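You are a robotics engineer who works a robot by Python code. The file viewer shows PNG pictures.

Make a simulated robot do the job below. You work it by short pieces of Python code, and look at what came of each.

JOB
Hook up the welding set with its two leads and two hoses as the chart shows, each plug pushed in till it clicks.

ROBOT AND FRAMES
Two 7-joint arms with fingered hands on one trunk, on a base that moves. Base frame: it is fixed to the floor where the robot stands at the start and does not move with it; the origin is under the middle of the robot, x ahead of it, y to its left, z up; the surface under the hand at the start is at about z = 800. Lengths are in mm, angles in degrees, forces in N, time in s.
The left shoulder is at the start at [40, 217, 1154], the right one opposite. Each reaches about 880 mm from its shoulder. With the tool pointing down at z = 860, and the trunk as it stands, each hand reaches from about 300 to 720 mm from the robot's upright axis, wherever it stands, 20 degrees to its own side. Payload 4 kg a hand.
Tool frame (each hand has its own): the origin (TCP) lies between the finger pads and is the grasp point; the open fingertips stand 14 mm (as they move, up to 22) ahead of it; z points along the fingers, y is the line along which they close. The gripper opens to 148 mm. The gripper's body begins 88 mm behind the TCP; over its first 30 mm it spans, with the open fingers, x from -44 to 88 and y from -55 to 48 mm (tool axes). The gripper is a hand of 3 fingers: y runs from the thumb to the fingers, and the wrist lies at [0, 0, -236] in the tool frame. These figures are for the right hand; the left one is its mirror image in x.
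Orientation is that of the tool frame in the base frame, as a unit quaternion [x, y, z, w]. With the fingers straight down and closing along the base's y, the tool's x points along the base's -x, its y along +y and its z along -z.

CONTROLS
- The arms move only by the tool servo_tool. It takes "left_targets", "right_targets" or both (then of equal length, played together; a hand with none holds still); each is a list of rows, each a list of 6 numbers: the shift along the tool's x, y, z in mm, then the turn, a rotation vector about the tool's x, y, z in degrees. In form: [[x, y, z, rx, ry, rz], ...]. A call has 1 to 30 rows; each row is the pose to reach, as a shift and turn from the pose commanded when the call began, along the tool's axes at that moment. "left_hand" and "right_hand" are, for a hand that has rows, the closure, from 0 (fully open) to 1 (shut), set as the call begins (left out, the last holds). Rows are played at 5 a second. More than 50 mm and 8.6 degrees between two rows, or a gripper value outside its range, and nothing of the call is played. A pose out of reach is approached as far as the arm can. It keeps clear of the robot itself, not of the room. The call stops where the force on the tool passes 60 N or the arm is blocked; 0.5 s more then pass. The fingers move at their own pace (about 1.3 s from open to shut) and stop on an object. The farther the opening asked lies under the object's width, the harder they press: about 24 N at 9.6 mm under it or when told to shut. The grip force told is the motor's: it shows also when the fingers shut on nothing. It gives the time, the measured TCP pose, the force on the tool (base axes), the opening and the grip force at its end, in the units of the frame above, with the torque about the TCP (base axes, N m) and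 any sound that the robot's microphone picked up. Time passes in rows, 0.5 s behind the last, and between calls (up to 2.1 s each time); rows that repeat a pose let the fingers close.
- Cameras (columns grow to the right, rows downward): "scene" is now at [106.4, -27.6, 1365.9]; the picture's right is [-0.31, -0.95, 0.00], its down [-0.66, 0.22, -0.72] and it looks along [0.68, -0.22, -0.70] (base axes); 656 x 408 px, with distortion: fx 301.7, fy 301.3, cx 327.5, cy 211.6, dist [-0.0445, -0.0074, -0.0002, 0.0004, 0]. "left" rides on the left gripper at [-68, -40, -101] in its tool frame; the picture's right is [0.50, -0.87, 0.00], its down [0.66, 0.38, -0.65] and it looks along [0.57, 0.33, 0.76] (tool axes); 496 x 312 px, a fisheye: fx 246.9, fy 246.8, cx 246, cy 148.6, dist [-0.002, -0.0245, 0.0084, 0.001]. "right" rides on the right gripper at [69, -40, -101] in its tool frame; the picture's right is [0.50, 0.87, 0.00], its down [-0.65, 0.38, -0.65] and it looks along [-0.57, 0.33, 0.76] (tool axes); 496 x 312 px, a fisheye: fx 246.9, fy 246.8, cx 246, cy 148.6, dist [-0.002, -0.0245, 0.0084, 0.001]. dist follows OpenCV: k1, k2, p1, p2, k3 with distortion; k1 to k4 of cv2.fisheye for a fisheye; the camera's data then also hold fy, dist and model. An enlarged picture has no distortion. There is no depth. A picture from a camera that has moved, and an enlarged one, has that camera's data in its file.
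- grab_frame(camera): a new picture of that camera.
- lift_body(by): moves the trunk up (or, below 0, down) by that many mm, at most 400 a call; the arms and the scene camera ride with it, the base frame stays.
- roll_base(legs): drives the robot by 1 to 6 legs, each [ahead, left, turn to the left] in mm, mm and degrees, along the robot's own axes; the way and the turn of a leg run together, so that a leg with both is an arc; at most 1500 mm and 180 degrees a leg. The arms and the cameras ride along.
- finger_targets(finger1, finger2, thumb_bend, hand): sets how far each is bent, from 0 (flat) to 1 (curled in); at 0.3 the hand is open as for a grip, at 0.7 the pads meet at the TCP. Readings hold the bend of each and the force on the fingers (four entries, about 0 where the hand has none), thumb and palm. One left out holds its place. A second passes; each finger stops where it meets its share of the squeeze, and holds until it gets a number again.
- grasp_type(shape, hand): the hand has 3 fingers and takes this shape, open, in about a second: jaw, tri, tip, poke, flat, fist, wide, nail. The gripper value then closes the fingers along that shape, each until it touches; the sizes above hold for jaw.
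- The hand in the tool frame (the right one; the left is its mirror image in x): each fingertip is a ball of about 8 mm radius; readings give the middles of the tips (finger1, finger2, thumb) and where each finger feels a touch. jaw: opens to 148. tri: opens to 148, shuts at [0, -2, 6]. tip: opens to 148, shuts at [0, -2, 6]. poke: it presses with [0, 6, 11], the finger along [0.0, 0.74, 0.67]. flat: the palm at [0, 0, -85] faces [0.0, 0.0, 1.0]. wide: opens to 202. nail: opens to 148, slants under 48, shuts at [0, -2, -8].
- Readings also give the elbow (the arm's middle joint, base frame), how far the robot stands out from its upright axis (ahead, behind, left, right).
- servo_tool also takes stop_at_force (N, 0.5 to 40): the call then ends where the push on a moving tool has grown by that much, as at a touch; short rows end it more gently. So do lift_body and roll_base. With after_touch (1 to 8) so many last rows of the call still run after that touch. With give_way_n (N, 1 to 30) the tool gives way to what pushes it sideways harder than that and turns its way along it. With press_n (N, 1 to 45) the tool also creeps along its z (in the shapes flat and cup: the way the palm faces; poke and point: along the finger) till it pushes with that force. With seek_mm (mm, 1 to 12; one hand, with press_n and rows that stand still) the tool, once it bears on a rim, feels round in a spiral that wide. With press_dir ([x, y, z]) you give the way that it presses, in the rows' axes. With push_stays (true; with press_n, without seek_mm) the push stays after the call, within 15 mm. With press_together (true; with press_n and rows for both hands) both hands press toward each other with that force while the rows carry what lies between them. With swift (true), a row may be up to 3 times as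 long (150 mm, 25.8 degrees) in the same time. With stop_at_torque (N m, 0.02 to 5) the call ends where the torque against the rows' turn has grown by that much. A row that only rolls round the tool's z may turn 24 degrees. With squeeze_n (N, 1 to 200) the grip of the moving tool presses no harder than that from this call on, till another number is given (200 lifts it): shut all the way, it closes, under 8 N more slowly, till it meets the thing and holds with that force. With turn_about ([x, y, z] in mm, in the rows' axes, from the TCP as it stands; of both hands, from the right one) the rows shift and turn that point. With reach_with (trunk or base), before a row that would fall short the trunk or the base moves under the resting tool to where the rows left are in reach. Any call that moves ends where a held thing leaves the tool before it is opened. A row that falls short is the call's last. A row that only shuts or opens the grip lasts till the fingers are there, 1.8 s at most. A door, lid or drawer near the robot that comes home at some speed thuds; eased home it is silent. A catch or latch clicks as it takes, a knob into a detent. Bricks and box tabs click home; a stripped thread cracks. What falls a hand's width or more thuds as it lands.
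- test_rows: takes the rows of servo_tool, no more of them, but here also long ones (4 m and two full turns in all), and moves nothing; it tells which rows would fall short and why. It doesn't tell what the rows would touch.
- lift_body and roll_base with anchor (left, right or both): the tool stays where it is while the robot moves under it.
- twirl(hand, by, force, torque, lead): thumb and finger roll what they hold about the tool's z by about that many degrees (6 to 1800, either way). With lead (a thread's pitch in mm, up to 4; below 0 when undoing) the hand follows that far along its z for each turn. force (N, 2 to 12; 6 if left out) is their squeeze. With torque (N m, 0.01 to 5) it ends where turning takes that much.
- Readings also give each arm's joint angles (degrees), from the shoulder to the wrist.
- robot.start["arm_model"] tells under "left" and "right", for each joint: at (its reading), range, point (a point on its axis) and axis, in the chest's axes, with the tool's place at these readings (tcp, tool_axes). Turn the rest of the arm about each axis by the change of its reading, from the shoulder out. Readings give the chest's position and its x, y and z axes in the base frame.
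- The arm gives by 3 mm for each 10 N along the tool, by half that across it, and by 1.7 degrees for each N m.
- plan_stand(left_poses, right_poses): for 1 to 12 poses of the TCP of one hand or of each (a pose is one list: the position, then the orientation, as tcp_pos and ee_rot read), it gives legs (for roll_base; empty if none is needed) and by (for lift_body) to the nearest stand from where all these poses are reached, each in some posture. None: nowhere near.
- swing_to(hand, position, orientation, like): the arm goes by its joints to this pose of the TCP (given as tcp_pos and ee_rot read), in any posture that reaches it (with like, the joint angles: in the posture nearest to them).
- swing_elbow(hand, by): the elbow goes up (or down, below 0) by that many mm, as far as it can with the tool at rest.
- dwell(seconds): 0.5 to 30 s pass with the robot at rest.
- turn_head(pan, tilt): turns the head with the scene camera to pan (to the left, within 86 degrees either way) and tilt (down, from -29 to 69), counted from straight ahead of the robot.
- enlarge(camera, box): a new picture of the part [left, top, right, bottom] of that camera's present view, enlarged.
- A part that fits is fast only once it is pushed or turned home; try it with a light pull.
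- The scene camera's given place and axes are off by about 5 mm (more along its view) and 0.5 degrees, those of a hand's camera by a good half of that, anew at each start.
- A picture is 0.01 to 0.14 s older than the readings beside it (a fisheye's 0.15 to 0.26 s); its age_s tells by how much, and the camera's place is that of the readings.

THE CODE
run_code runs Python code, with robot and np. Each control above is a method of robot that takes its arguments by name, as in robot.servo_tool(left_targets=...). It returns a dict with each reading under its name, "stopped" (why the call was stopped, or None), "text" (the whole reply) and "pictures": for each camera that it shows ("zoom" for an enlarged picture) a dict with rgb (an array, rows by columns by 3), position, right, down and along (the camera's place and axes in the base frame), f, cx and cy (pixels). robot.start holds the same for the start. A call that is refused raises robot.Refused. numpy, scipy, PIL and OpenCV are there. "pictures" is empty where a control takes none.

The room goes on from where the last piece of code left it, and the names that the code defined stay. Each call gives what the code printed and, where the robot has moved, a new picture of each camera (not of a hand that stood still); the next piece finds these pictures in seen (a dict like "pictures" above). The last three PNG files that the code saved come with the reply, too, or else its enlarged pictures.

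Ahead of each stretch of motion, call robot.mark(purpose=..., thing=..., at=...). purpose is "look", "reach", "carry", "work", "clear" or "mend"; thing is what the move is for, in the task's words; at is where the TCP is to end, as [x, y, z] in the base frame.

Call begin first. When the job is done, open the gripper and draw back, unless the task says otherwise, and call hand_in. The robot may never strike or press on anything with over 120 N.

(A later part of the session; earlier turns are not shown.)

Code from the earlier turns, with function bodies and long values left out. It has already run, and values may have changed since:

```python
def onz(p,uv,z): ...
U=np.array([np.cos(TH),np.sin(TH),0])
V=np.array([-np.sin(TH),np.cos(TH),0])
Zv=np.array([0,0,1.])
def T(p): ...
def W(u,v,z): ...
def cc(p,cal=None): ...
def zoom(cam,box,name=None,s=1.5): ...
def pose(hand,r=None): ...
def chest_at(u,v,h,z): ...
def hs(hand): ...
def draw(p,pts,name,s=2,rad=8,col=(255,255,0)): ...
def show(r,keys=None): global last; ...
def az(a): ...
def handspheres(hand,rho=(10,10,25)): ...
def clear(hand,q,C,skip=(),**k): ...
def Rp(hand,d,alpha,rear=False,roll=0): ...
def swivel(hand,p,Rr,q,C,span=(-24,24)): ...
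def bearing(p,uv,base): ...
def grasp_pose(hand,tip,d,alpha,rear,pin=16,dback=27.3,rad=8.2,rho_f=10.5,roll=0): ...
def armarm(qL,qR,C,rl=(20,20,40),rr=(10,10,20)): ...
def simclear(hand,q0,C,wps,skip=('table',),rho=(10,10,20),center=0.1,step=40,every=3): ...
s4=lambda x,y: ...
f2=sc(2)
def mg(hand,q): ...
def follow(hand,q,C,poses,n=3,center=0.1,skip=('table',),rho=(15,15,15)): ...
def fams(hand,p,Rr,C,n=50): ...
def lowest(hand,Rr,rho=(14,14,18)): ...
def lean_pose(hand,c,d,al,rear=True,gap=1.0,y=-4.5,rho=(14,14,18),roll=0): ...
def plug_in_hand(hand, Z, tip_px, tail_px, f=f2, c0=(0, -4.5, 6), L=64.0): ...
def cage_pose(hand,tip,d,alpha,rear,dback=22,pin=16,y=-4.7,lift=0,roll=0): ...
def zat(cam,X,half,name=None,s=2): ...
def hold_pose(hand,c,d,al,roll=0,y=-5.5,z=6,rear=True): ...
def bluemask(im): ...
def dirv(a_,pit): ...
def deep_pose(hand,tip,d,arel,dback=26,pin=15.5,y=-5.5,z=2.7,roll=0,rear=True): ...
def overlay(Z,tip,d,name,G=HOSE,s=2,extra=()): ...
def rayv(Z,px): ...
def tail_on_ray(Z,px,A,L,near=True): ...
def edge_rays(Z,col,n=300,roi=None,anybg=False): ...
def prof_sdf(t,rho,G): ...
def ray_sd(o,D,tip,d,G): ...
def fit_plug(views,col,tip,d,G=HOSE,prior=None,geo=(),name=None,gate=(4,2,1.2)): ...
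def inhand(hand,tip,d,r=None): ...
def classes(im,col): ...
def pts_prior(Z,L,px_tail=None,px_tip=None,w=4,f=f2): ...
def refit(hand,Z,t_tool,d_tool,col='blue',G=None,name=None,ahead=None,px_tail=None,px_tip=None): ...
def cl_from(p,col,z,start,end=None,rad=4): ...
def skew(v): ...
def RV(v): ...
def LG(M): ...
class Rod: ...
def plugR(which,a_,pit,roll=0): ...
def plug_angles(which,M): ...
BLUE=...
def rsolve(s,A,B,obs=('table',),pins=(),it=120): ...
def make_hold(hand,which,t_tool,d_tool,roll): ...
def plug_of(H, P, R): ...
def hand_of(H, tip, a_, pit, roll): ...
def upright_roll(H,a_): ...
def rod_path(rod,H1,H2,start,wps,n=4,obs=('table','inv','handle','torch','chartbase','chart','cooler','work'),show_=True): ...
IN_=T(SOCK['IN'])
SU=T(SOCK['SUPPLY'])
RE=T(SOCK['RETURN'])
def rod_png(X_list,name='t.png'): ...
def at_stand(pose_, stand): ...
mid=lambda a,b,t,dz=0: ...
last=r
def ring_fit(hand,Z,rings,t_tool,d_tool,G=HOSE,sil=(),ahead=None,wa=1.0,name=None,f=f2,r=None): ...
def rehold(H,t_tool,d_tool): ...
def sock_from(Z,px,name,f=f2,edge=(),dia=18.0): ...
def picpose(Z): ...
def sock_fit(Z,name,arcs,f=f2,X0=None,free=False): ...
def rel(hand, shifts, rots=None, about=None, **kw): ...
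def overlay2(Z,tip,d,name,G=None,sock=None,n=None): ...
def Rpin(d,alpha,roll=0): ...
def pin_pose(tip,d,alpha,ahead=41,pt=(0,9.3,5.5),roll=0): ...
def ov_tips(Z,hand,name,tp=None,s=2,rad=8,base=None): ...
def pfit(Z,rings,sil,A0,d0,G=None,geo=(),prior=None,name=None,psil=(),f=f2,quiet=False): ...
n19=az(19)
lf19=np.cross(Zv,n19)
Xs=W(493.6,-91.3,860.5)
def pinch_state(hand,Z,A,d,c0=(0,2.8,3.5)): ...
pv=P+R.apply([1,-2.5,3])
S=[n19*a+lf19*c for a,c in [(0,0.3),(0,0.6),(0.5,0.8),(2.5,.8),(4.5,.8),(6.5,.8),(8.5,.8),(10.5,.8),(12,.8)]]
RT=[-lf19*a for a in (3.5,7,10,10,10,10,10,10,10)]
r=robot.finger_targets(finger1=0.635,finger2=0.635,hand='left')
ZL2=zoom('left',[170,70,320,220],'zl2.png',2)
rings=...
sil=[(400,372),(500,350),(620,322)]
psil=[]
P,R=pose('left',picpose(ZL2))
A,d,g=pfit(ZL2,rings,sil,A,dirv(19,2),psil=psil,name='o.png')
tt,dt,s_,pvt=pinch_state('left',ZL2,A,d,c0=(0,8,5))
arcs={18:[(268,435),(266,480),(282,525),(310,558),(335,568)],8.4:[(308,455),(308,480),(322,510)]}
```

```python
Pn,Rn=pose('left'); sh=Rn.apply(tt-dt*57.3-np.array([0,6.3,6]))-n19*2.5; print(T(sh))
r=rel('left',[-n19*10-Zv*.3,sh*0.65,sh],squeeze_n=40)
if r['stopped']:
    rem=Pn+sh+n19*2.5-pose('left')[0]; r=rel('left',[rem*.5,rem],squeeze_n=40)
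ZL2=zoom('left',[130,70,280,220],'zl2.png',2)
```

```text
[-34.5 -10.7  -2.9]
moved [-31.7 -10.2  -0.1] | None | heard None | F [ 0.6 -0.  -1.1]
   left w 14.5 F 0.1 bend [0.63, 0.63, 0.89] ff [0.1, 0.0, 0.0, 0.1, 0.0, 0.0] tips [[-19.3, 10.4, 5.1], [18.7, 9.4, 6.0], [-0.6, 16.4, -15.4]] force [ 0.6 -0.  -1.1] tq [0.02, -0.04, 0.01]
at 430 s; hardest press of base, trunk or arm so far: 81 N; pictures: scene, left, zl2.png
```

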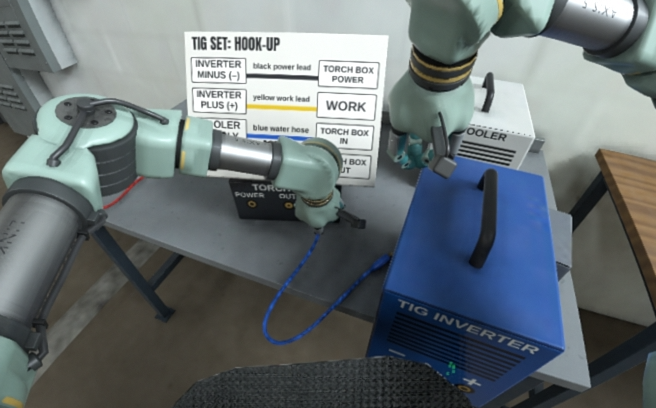

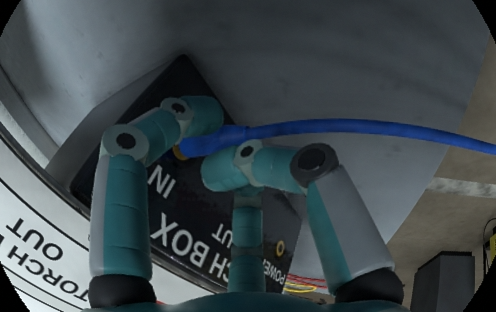

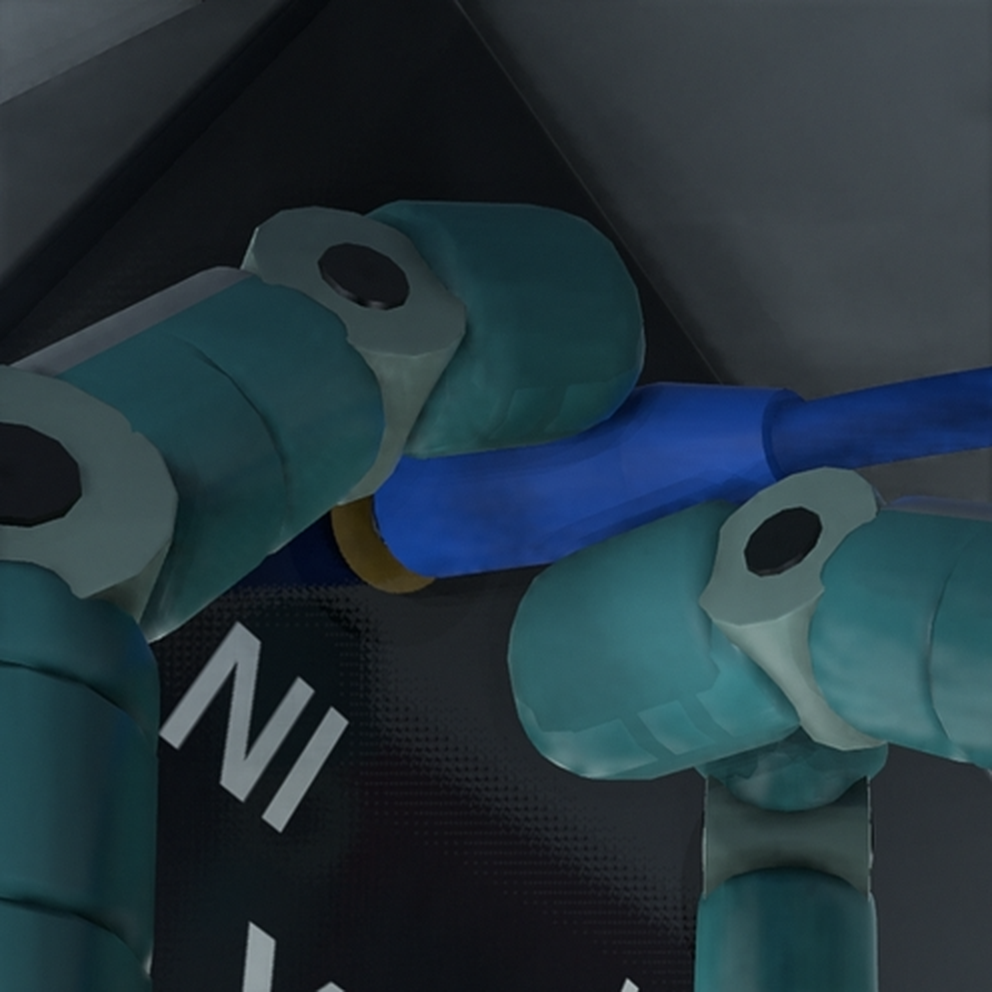

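```python
rings={'tail':[(783,388),(766,410),(763,440),(772,470)],'face':[(392,466),(374,495),(380,535),(405,566),(435,578)],'cone':[(655,382)]}
sil=[(470,575),(530,565),(635,387)]; psil=[]
P,R=pose('left',picpose(ZL2))
A,d,g=pfit(ZL2,rings,sil,A,dirv(19,3),psil=psil,name='o.png',prior=lambda A_,d_:5*(d_-dirv(19,3.2)))
tt,dt,s_,pvt=pinch_state('left',ZL2,A,d,c0=(0,6.3,6)); print(T(P),T(pose('left')[0]))
```

```text
pfit rms 0.24 tip [500.7 -88.9 860.8] az 18.9 pitch 3.6 {}
  in hand: tip [-0.9 58.1 25.2] a_rel 18.6 yaw -2.2 ahead 55.3 pivot [1.3 5.8 7.6]
[ 441.3 -110.9  862.2] [ 439.9 -110.8  864.6]
at 430 s; hardest press of base, trunk or arm so far: 81 N; pictures: o.png
```

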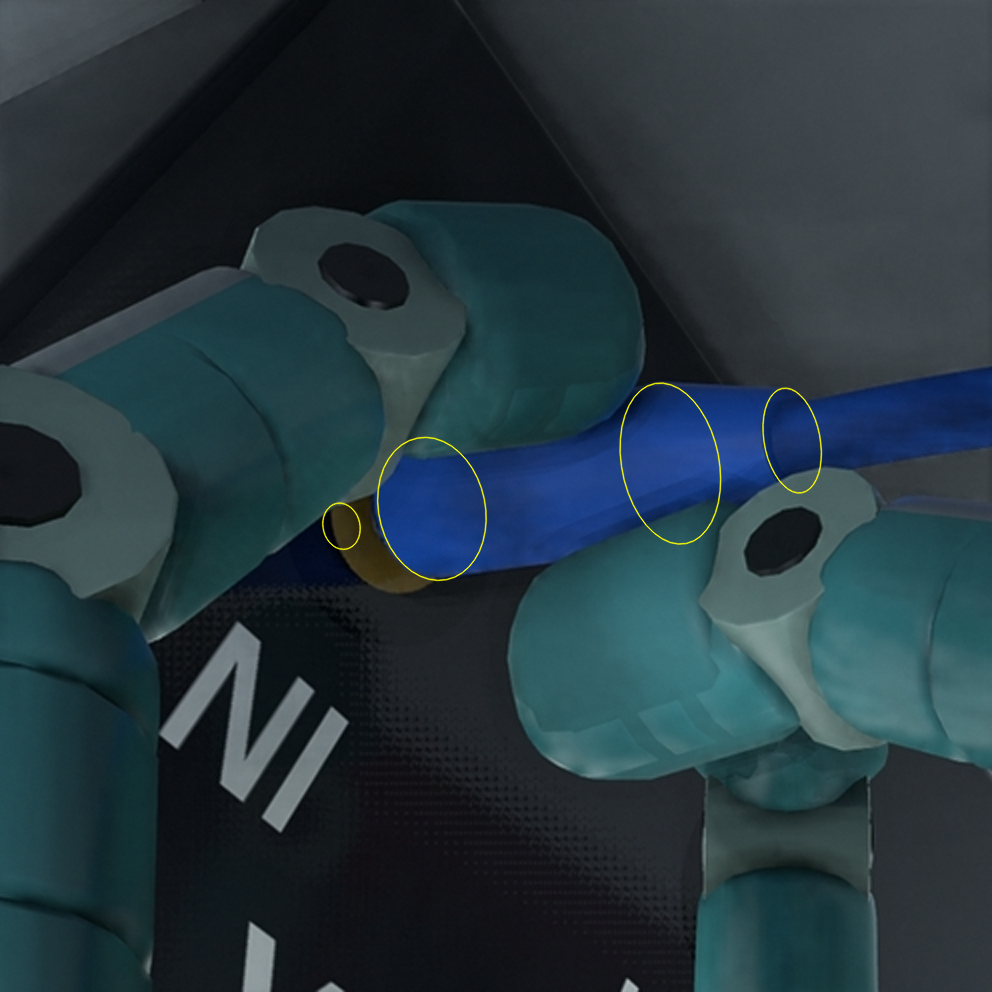

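```python
r=rel('left',[-n19*2-Zv*2.0+lf19*0.7])
r=robot.finger_targets(finger1=0.85,finger2=0.85,hand='left'); show(r); hs('left'); print(last.get('left_touch'))
ZL2=zoom('left',[140,70,290,220],'zl2.png',2)
```

```text
moved [-1.3 -0.4 -3.5] | None | heard None | F [ 0.1 -0.2  0.6]
   left w 15.2 F 0.1 bend [0.63, 0.63, 0.86] ff [0.0, 0.0, 0.0, 0.1, 0.0, 0.0] tips [[-17.7, 11.2, 6.1], [18.7, 9.4, 6.0], [0.2, 16.6, -17.1]] force [ 0.1 -0.2  0.6] tq [-0.02, 0.02, 0.0]
t 431.4 stopped: None | base [ -80. -346.] 27.3 | L [ 438.4 -110.6  860.4] F [2.4 1.6 0.5] | R [ 399.1 -282.5 1112.5] F [ 0.5 -0.  -0.1]
   left w 13.1 F 1.2 bend [0.7, 0.71, 0.89] ff [1.5, 1.8, 0.0, 0.0, 0.0, 0.1] tips [[-9.3, 4.0, 2.8], [8.6, 2.6, 2.2], [0.5, 16.6, -20.0]] force [2.4 1.6 0.5] tq [0.03, 0.03, -0.03]
[[-6.0, 4.7, 3.3], [4.6, 3.6, 2.8], None]
at 431 s; hardest press of base, trunk or arm so far: 81 N; pictures: scene, left, zl2.png
```

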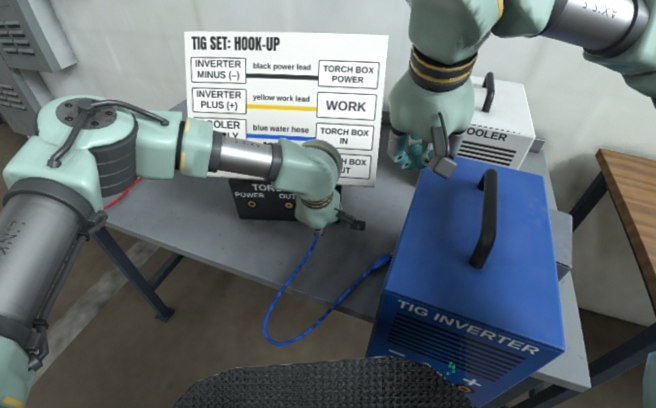

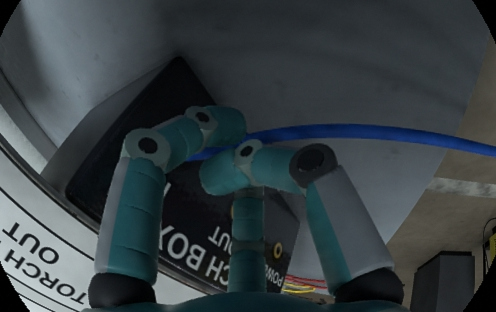

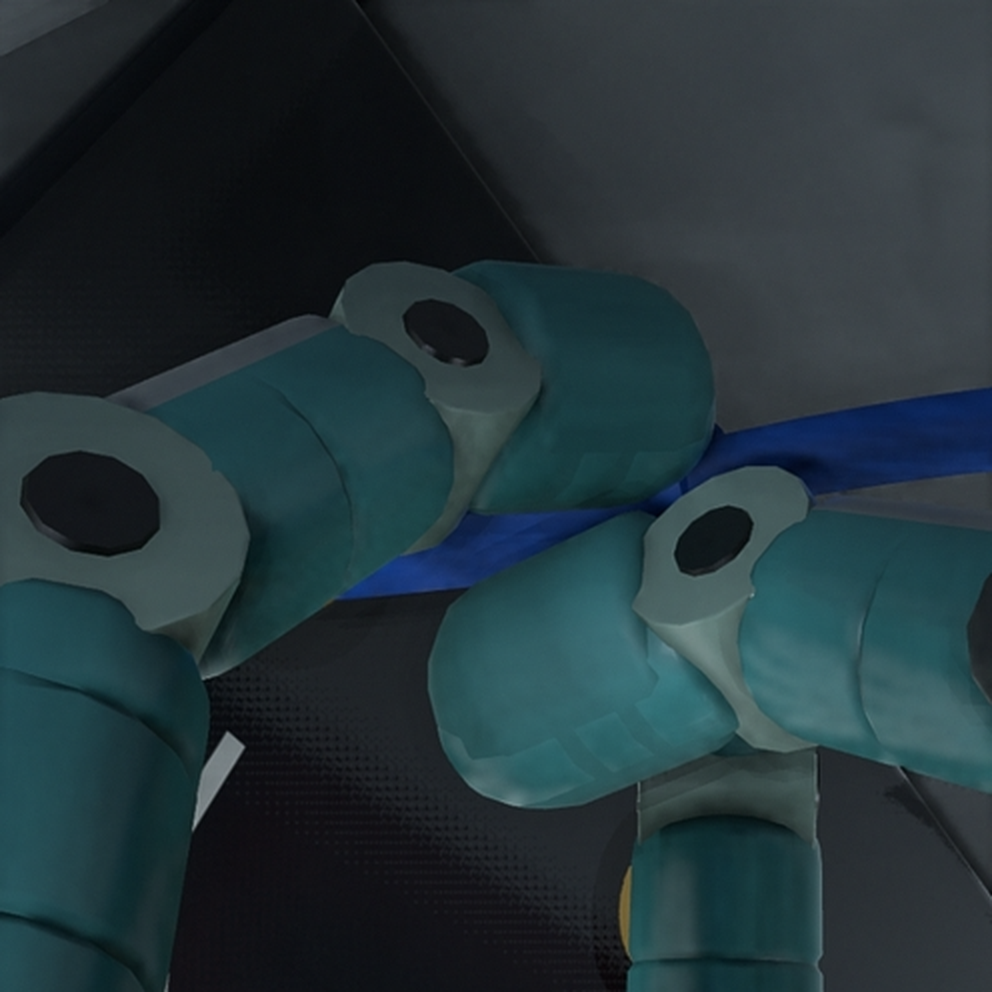

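```python
S=[n19*a+Zv*b for a,b in [(2,.5),(4,1),(6,1.4),(8,1.6),(10,1.6),(12,1.6),(14,1.6),(16,1.6),(18,1.6),(20,1.6)]]
r=rel('left',S,stop_at_force=25.0); print(last.get('left_touch')); print([l for l in r['text'].split('\n') if 'heard' in l or 'click' in l or 'sound' in l])
ZL2=zoom('left',[140,70,290,220],'zl2.png',2)
```

```text
moved [13.7  4.   0.2] | None | heard None | F [-14.   -4.9   0.7]
   left w 15.1 F 3.8 bend [0.73, 0.73, 0.89] ff [4.0, 4.3, 0.0, 0.0, 0.1, 0.0] tips [[-8.7, -4.5, 0.1], [10.0, -4.4, -0.9], [-0.4, 17.1, -19.0]] force [-14.   -4.9   0.7] tq [-0.02, 0.01, 0.02]
[[-6.5, -5.1, -0.1], [6.6, -5.0, -0.5], None]
[]
at 434 s; hardest press of base, trunk or arm so far: 81 N; pictures: scene, left, zl2.png
```

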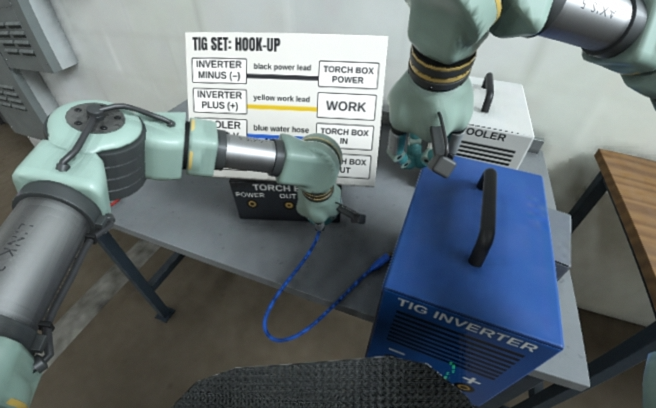

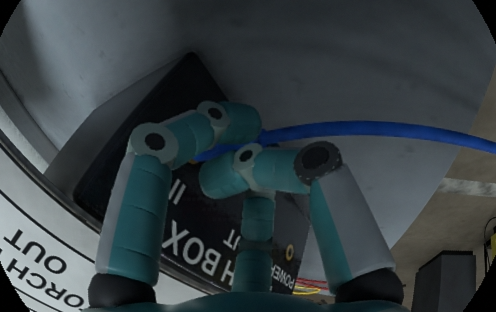

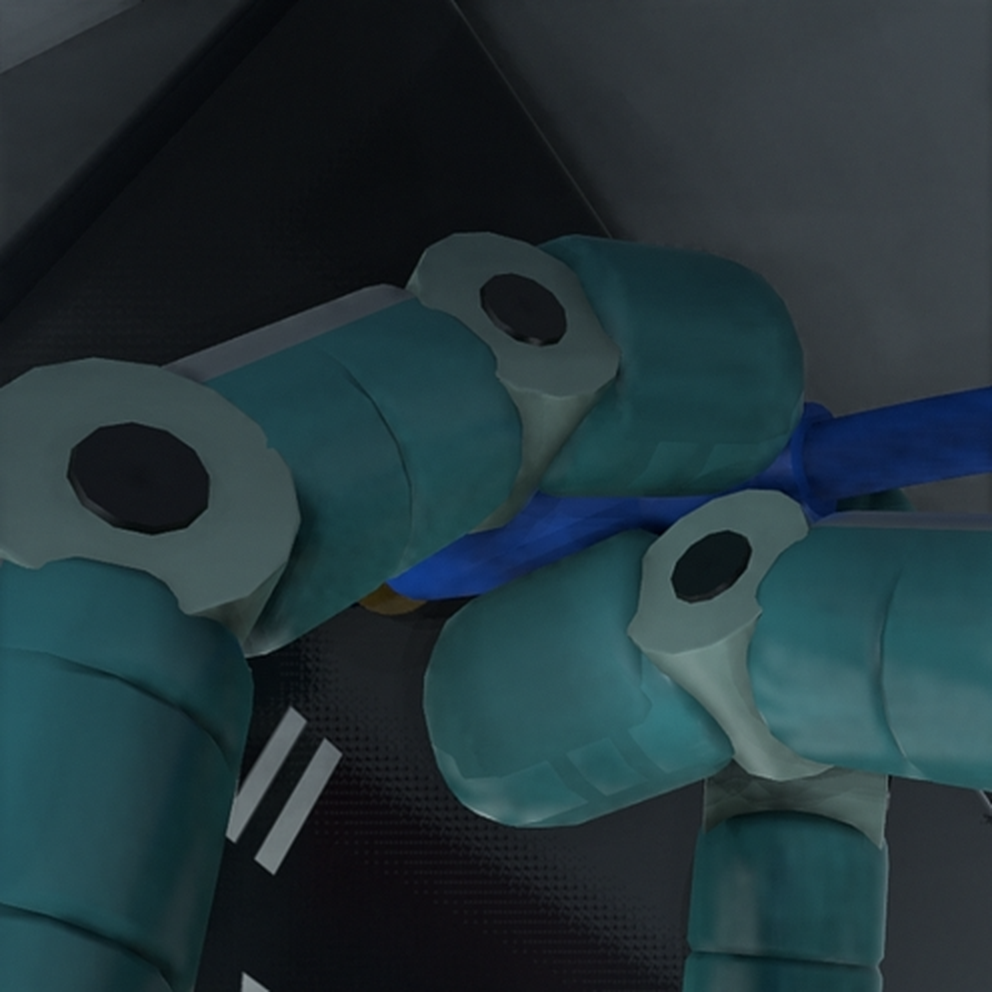

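```python
S=[n19*a for a in (2,4,6,8,10,12)]
r=rel('left',S,stop_at_force=13.0); print(last.get('left_touch')); print([l for l in r['text'].split('\n') if 'heard' in l or 'click' in l or 'sound' in l])
ZL2=zoom('left',[160,70,310,220],'zl2.png',2)
ZR=zoom('right',[300,30,390,120],'zr.png',2)
```

```text
moved [ 8.1  2.7 -0.7] | None | heard snap | F [-19.9  -6.9  -0.2]
   left w 16.1 F 5.4 bend [0.74, 0.73, 0.9] ff [5.2, 5.1, 0.0, 0.0, 0.1, 0.0] tips [[-8.3, -7.6, -2.4], [11.0, -7.8, -2.2], [0.3, 17.0, -17.5]] force [-19.9  -6.9  -0.2] tq [0.03, 0.03, 0.03]
    ['heard: snap']
[[-6.4, -7.1, -0.5], [6.7, -6.9, -2.2], None]
['heard: snap']
at 435 s; hardest press of base, trunk or arm so far: 81 N; pictures: scene, left, zl2.png, zr.png
```

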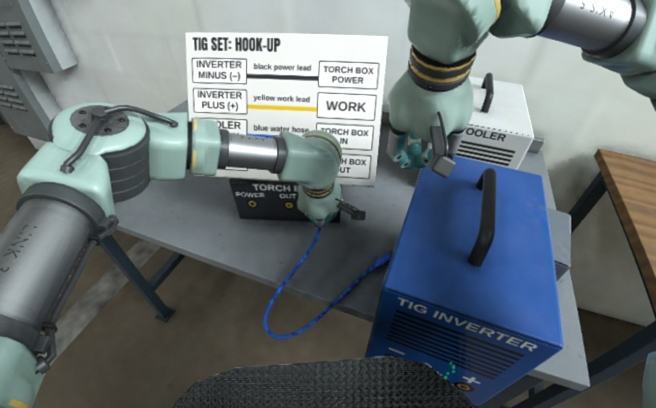

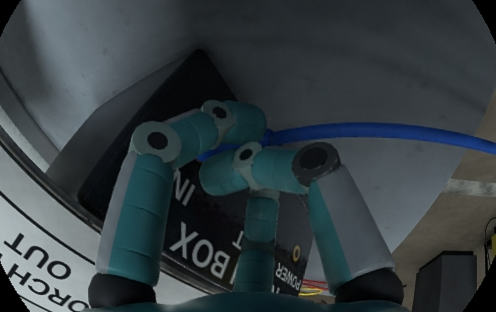

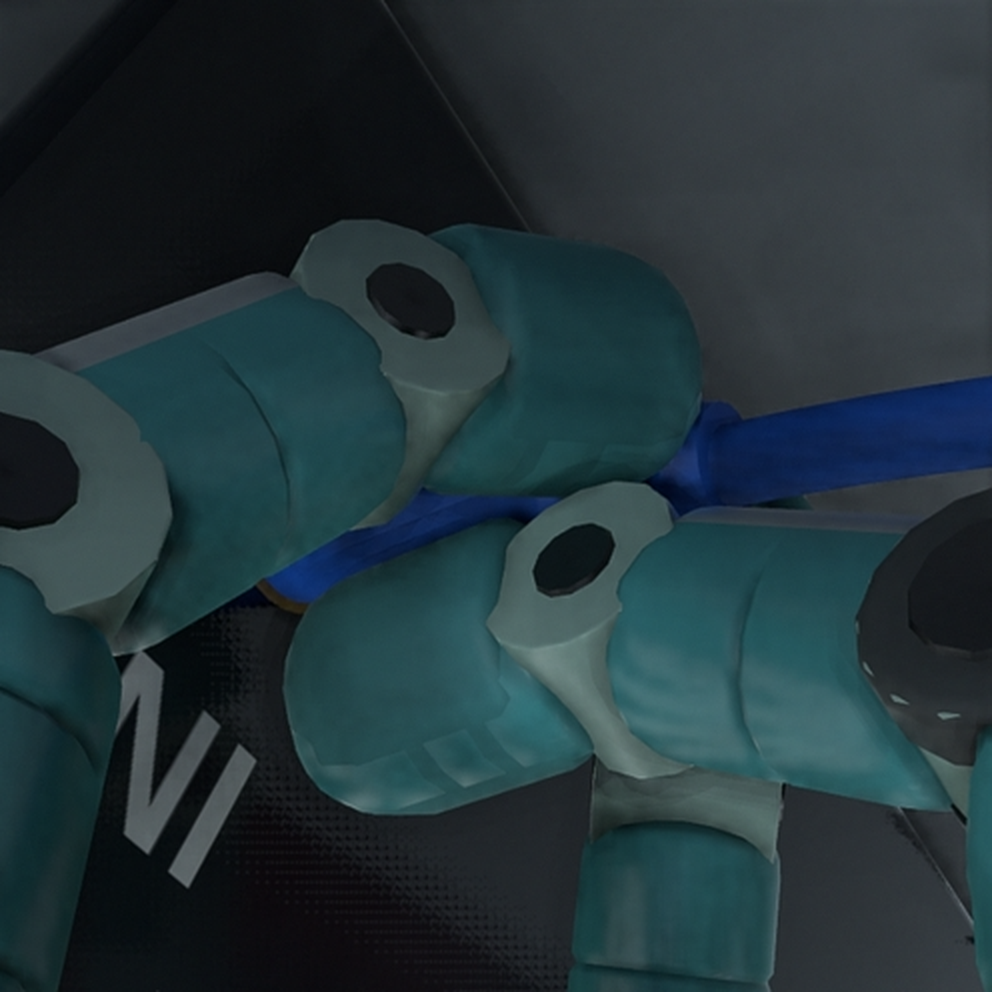

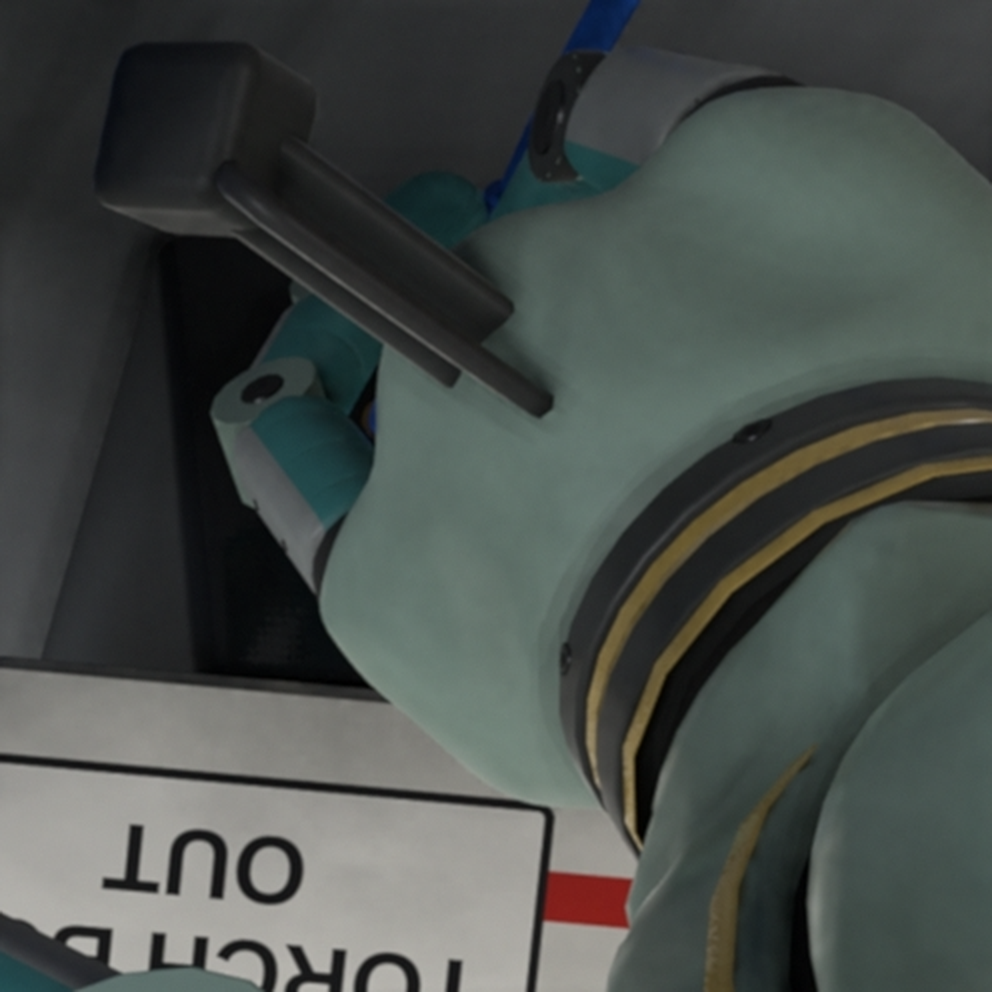

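```python
robot.mark(purpose='work',thing='blue water hose in TORCH BOX IN (light pull)',at=[float(x) for x in pose('left')[0]-n19*24])
r=rel('left',[-n19*7,-n19*14,-n19*19,-n19*22,-n19*24.5]); print(last.get('left_touch'))
ZL2=zoom('left',[140,70,290,220],'zl2.png',2)
ZS=zoom('scene',[250,190,410,360],'zs.png',2)
```

```text
moved [-13.5  -4.5   1.5] | None | heard None | F [ 1.9 -1.8 -0.5]
   left w 12.2 F 2.2 bend [0.71, 0.71, 0.91] ff [2.7, 1.5, 0.0, 0.0, 0.0, 0.1] tips [[-8.5, 2.1, 1.8], [9.3, 2.4, 1.3], [0.3, 17.0, -17.5]] force [ 1.9 -1.8 -0.5] tq [-0.03, 0.0, -0.07]
[[-6.0, 1.8, 2.5], [5.0, 1.7, 2.2], None]
at 437 s; hardest press of base, trunk or arm so far: 81 N; pictures: scene, left, zl2.png, zs.png
```

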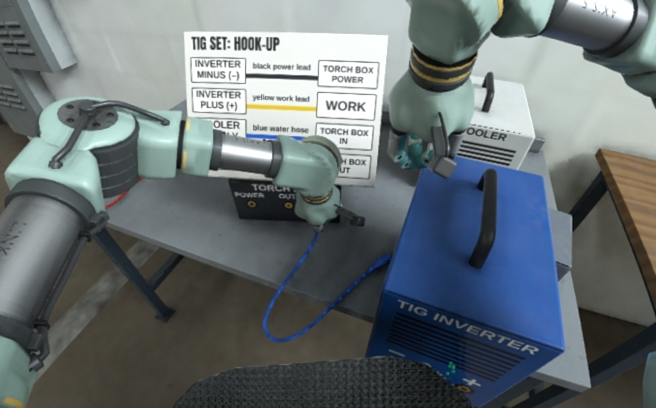

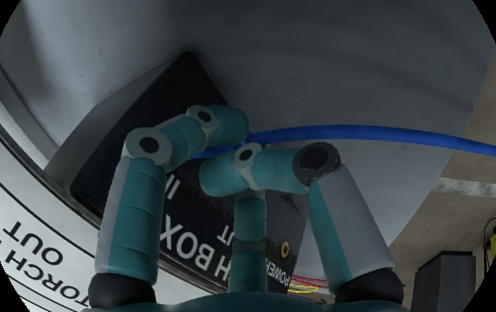

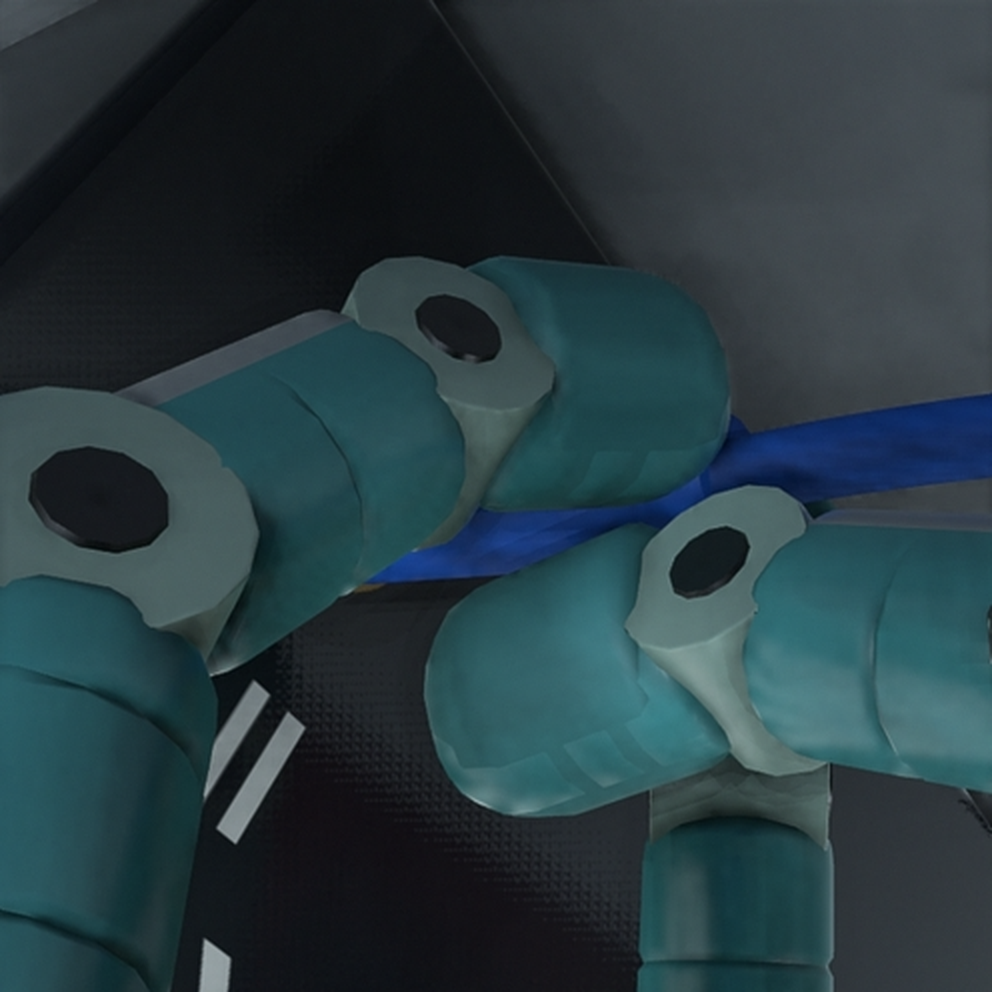

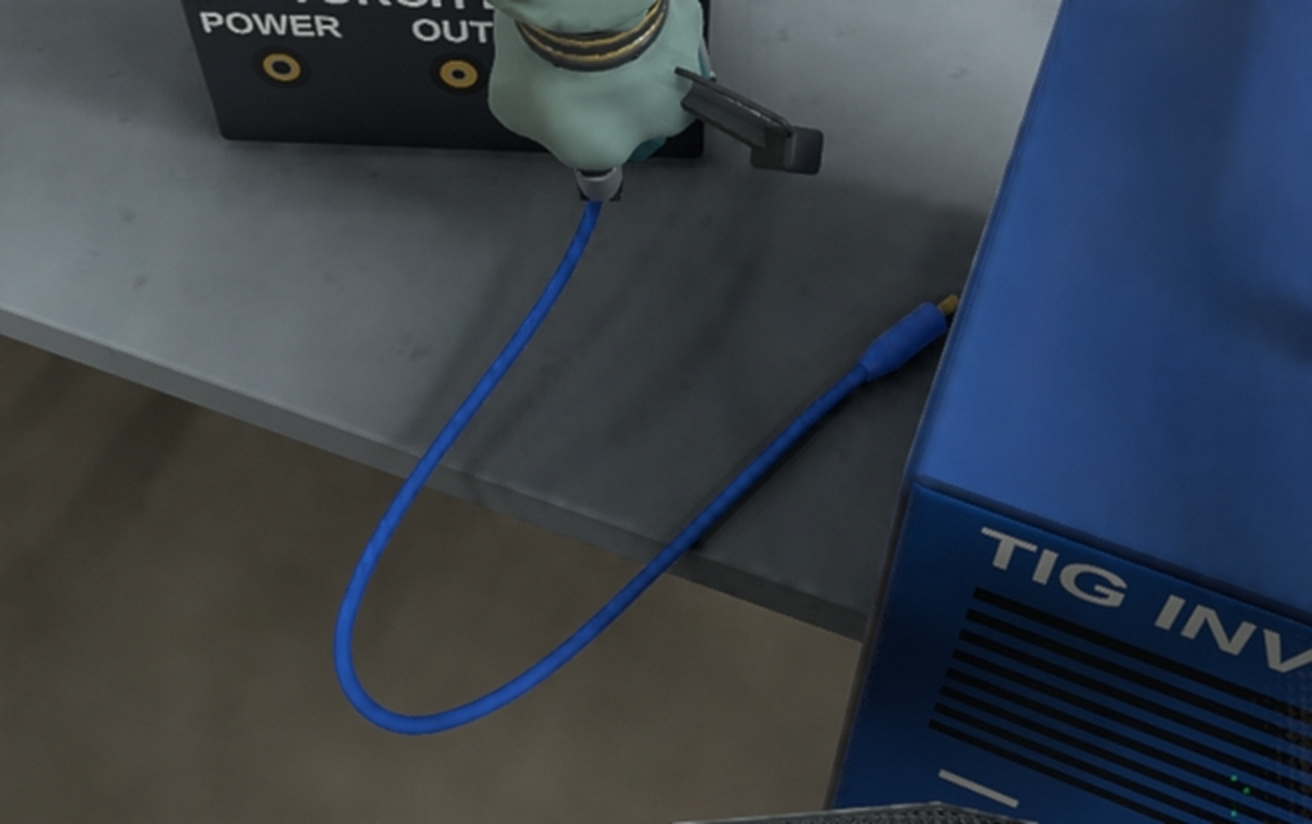

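```python
print(np.array(BLUE).round()); print(IN_,SU,RE)
rod=Rod(BLUE,15.5,7.6,EI=6000); print('L',rod.L)
tipIN=T(Xs+n19*15.3); dIN=T(n19)
tgA=(tipIN-dIN*41,plugR('A',19,0,0))
rod.x0=tipIN.copy(); rod.R0=plugR('A',19,0,0)
E,wr,cont,X=rod.solve(tgA,None,obs=('table','inv')); Rs=rod.fk()[1]
print('free B',X[-1].round(),plug_angles('B',Rs[-1]).round(),'mA',(Rs[0].T@wr['A'][1]).round())
px=[(866,372),(800,425),(700,530),(600,625),(500,700),(415,726),(355,695),(343,640),(370,555),(420,475),(480,395),(550,300),(595,205)]
tB=onz(cc(ZS),f2(953,300),811); lB=onz(cc(ZS),f2(864,372),808); print(T(tB),T(lB),np.linalg.norm(tB-lB))
dB=(tB-lB)/np.linalg.norm(tB-lB); azB=np.degrees(np.arctan2(dB@V,dB@U)); print(azB)
E,wr,cont,X=rod.solve(tgA,(T(tB-dB*41),None),obs=('table','inv')); Rs=rod.fk()[1]
print('B',X[-1].round(),plug_angles('B',Rs[-1]).round(),'fB',wr['B'][0].round(2),'mA',(Rs[0].T@wr['A'][1]).round())
draw(ZS,[W(*x) for x in X],'o.png',rad=4)
```

```text
[[507 373]
 [470 367]
 [440 366]
 [400 368]
 [360 371]
 [320 370]
 [295 366]
 [275 356]
 [263 342]
 [260 328]
 [265 312]
 [280 299]
 [305 294]
 [340 294]
 [380 300]
 [420 309]
 [460 318]
 [511 326]]
[490.9 -93.6 862.7] [ 719.3 -344.   864.2] [ 722.3 -453.6  862.9]
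L 539.9270270451461
free B [ 525. -144.  804.] [11. -2.  2.] mA [ 4. 26.  0.]
[ 462.9 -279.8  811. ] [ 409.2 -252.1  808. ] 60.44891155282325
-27.36954212724786
B [ 462. -282.  809.] [-30.  -0.   8.] fB [ 0.1 -0.  -0.1] mA [  4.  26. -12.]
at 437 s; hardest press of base, trunk or arm so far: 81 N; pictures: o.png
```

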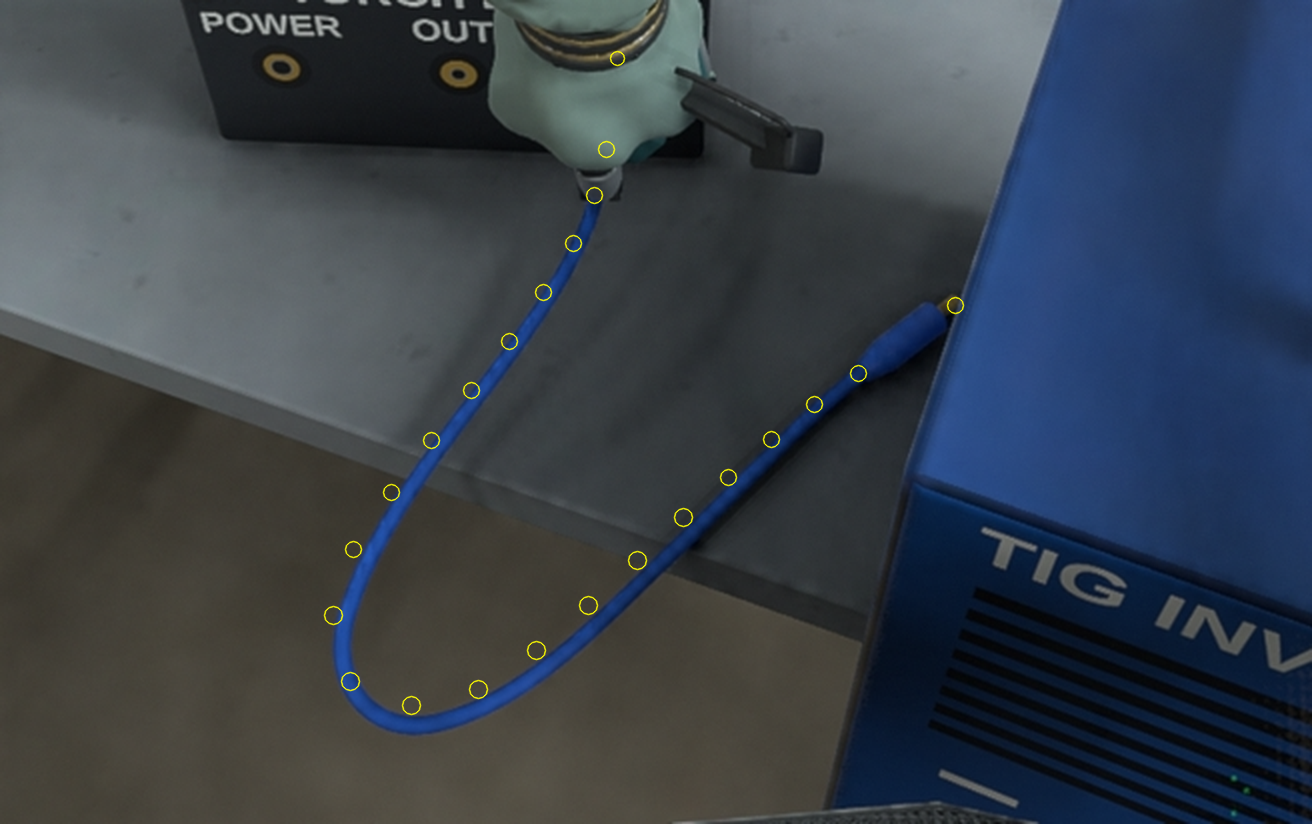

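```python
import copy
OBS=('table','inv','handle','torch','chartbase','chart','cooler','work')
def bpath(rod,tgA,wps,n=4,which='B',show_=True):
    rod=copy.deepcopy(rod); prev=np.array(wps[0],float); XS=[]
    for w in wps[1:]:
        w=np.array(w,float); mx=0
        for t in np.arange(1,n+1)/n:
            c=prev*(1-t)+w*t; tg=(c[:3],plugR(which,c[3],c[4],c[5] if len(c)>5 else 0))
            E,wr,cont,X=rod.solve(*((tgA,tg) if which=='B' else (tg,tgA)),obs=OBS); Rs=rod.fk()[1]
        o='A' if which=='B' else 'B'
        if show_: print(w,'m(roll,pitch,yaw)',(Rs[-1 if which=='B' else 0].T@wr[which][1]).round(),'f',wr[which][0].round(1),'other',np.linalg.norm(wr[o][1]).round() if o in wr else '','umin',X[X[:,0].argmin()].round(),sorted({c[0] for c in cont}))
        prev=w; XS.append(X)
    return rod,XS
wB=[(426,-261,809,-28,0),(432,-232,810,-17,0),(440,-235,900,-17,5),(470,-245,1010,-15,12),(530,-255,1025,-15,12),(600,-290,1020,-15,12),(650,-330,960,-10,8),(665,-345,870,0,5),(693,-345,864,1.5,0)]
r2,XS=bpath(rod,tgA,wB); rod_png([XS[2],XS[4],XS[5],XS[7]])
```

```text
[ 432. -232.  810.  -17.    0.] m(roll,pitch,yaw) [ 2. -2. -6.] f [ 0.2 -0.  -0.2] other 33.0 umin [195. -99. 792.] ['table', 'torch']
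[ 440. -235.  900.  -17.    5.] m(roll,pitch,yaw) [  1. -29.   1.] f [ 0.   0.  -0.4] other 21.0 umin [ 199. -145.  798.] ['torch']
[ 470. -245. 1010.  -15.   12.] m(roll,pitch,yaw) [ -1. -34.   9.] f [-0.2  0.  -0.5] other 20.0 umin [ 216. -213.  889.] ['torch']
[ 530. -255. 1025.  -15.   12.] m(roll,pitch,yaw) [ -0. -27.  18.] f [-0.3 -0.  -0.5] other 39.0 umin [ 256. -236.  921.] ['torch']
[ 600. -290. 1020.  -15.   12.] m(roll,pitch,yaw) [ -3. -10.   7.] f [-0.5  0.1 -0.5] other 55.0 umin [ 305. -258.  967.] ['inv', 'torch']
[ 650. -330.  960.  -10.    8.] m(roll,pitch,yaw) [-10.  13. -44.] f [-0.6  0.8 -0.2] other 56.0 umin [ 345. -242.  973.] ['inv', 'torch']
[ 665. -345.  870.    0.    5.] m(roll,pitch,yaw) [-20.  31. -84.] f [-0.6  1.1 -0. ] other 42.0 umin [ 353. -220.  903.] ['inv', 'torch']
[ 693.  -345.   864.     1.5    0. ] m(roll,pitch,yaw) [-22.  29. -75.] f [-4.2  0.8 -0.1] other 58.0 umin [ 371. -206.  896.] ['cooler', 'inv', 'torch']
at 437 s; hardest press of base, trunk or arm so far: 81 N; pictures: t.png
```

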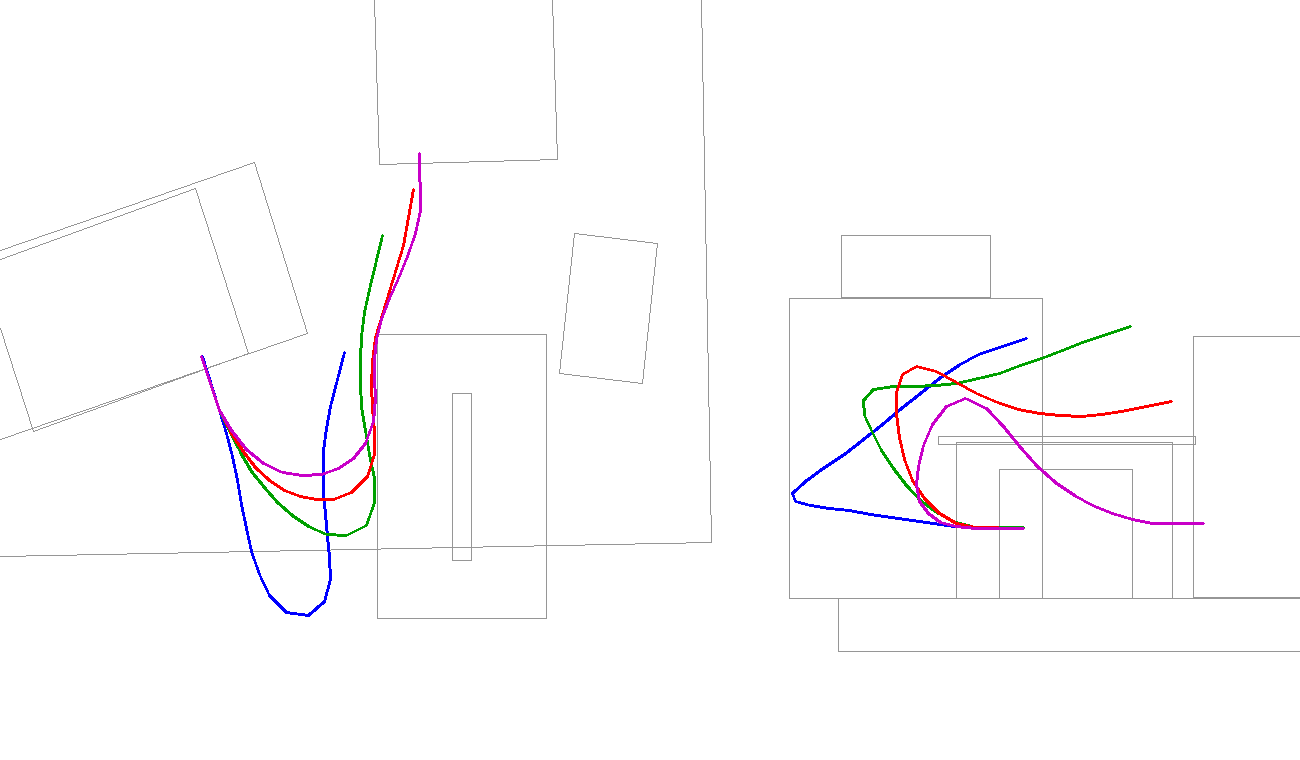

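```python
def handspheres(hand,rho=(10,10,25)):
    sx=-1 if hand=='left' else 1; S=[]
    for k,((dx,dy),r_) in enumerate(zip([(sx*.866,.5),(-sx*.866,.5),(0,-1)],rho)):
        if r_<0:   # curled thumb
            for rr,zz,rad in [(-17,-19,9.5),(3,-17,9.5),(18,-25,9),(33,-34,10),(36,-64,9),(38,-95,14)]: S.append((dx*rr,dy*rr,zz,rad,'thumb'))
            continue
        pip=44+0.45*(r_-8)
        for rr,zz,rad in [(r_,6,9),(r_+13,-12,10.5),((r_+13+pip)/2,-26,9.5),(pip,-39,11),((pip+38)/2,-64,10),(38,-95,14)]: S.append((dx*rr,dy*rr,zz,rad,'finger'))
    S+=[(0,0,-115,40,'body'),(0,0,-150,32,'body'),(0,0,-175,31,'body'),(0,0,-205,36,'wrist'),(sx*72,-42,-108,16,'cam'),(sx*50,-29,-108,9,'cam')]
    return S
PT=(0,3,3.5)
def PP(u,v,z,a_,lean=12,roll=0,pt=PT): return pin_pose(W(u,v,z),az(a_),lean,ahead=0,pt=pt,roll=roll)
qR=np.array(last['right_joint angles']); P,R=pose('right'); print(T(P),[T(R.apply(e)).round(2) for e in np.eye(3)])
pathB=[PP(400,-240,1100,-20),PP(385,-232,900,-22),PP(382,-232,811,-22),PP(432,-232,811,-17),PP(440,-235,900,-17),PP(470,-245,1010,-15),PP(530,-255,1025,-15),PP(600,-290,1020,-15),PP(650,-330,960,-10),PP(665,-345,870,3),PP(690,-345,864,5),PP(680,-345,864,1.5,18)]
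for zc in (1155,1220,1260):
    C=chest_at(-80,-346,27.3,zc); print('chest',zc)
    for (q,e,m,c),w in zip(follow('right',qR,C,[(P,R)]+pathB,n=4,rho=(22,22,-1))[1:],pathB): print('  ',T(w[0]).round(),q.round(),'err %.0f mg %.0f'%(e,m),c)
```

```text
[ 400.3 -283.3 1112.3] [array([-0.9,  0.2, -0.3]), array([0.2, 1. , 0.1]), array([ 0.4,  0. , -0.9])]
chest 1155
Traceback (most recent call last):
  File "code226", line 18, in <module>
    for (q,e,m,c),w in zip(follow('right',qR,C,[(P,R)]+pathB,n=4,rho=(22,22,-1))[1:],pathB): print('  ',T(w[0]).round(),q.round(),'err %.0f mg %.0f'%(e,m),c)
                           ~~~~~~^^^^^^^^^^^^^^^^^^^^^^^^^^^^^^^^^^^^^^^^^^^^^^^
  File "code106", line 6, in follow
    if prev is None: q,e=ik(hand,p,Rr,q,C,center=center); em=e; m=mg(hand,q); c=clear(hand,q,C,skip=skip,rho=rho)[0]
                         ~~^^^^^^^^^^^^^^^^^^^^^^^^^^^^^
  File "code17", line 17, in ik
    x,Rm,P,A=fkJ(hand,q,C); e=np.r_[p-x,300*cv2.Rodrigues(Rt@Rm.T)[0][:,0]]
             ~~~^^^^^^^^^^
  File "code17", line 6, in fkJ
    ax=AX[hand][i]; p=PP[hand][i]; P.append(Rm@p+t); A.append(Rm@ax)
                      ~~^^^^^^
TypeError: 'function' object is not subscriptable
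at 437 s; hardest press of base, trunk or arm so far: 81 N; pictures: none, as the robot has not moved
```

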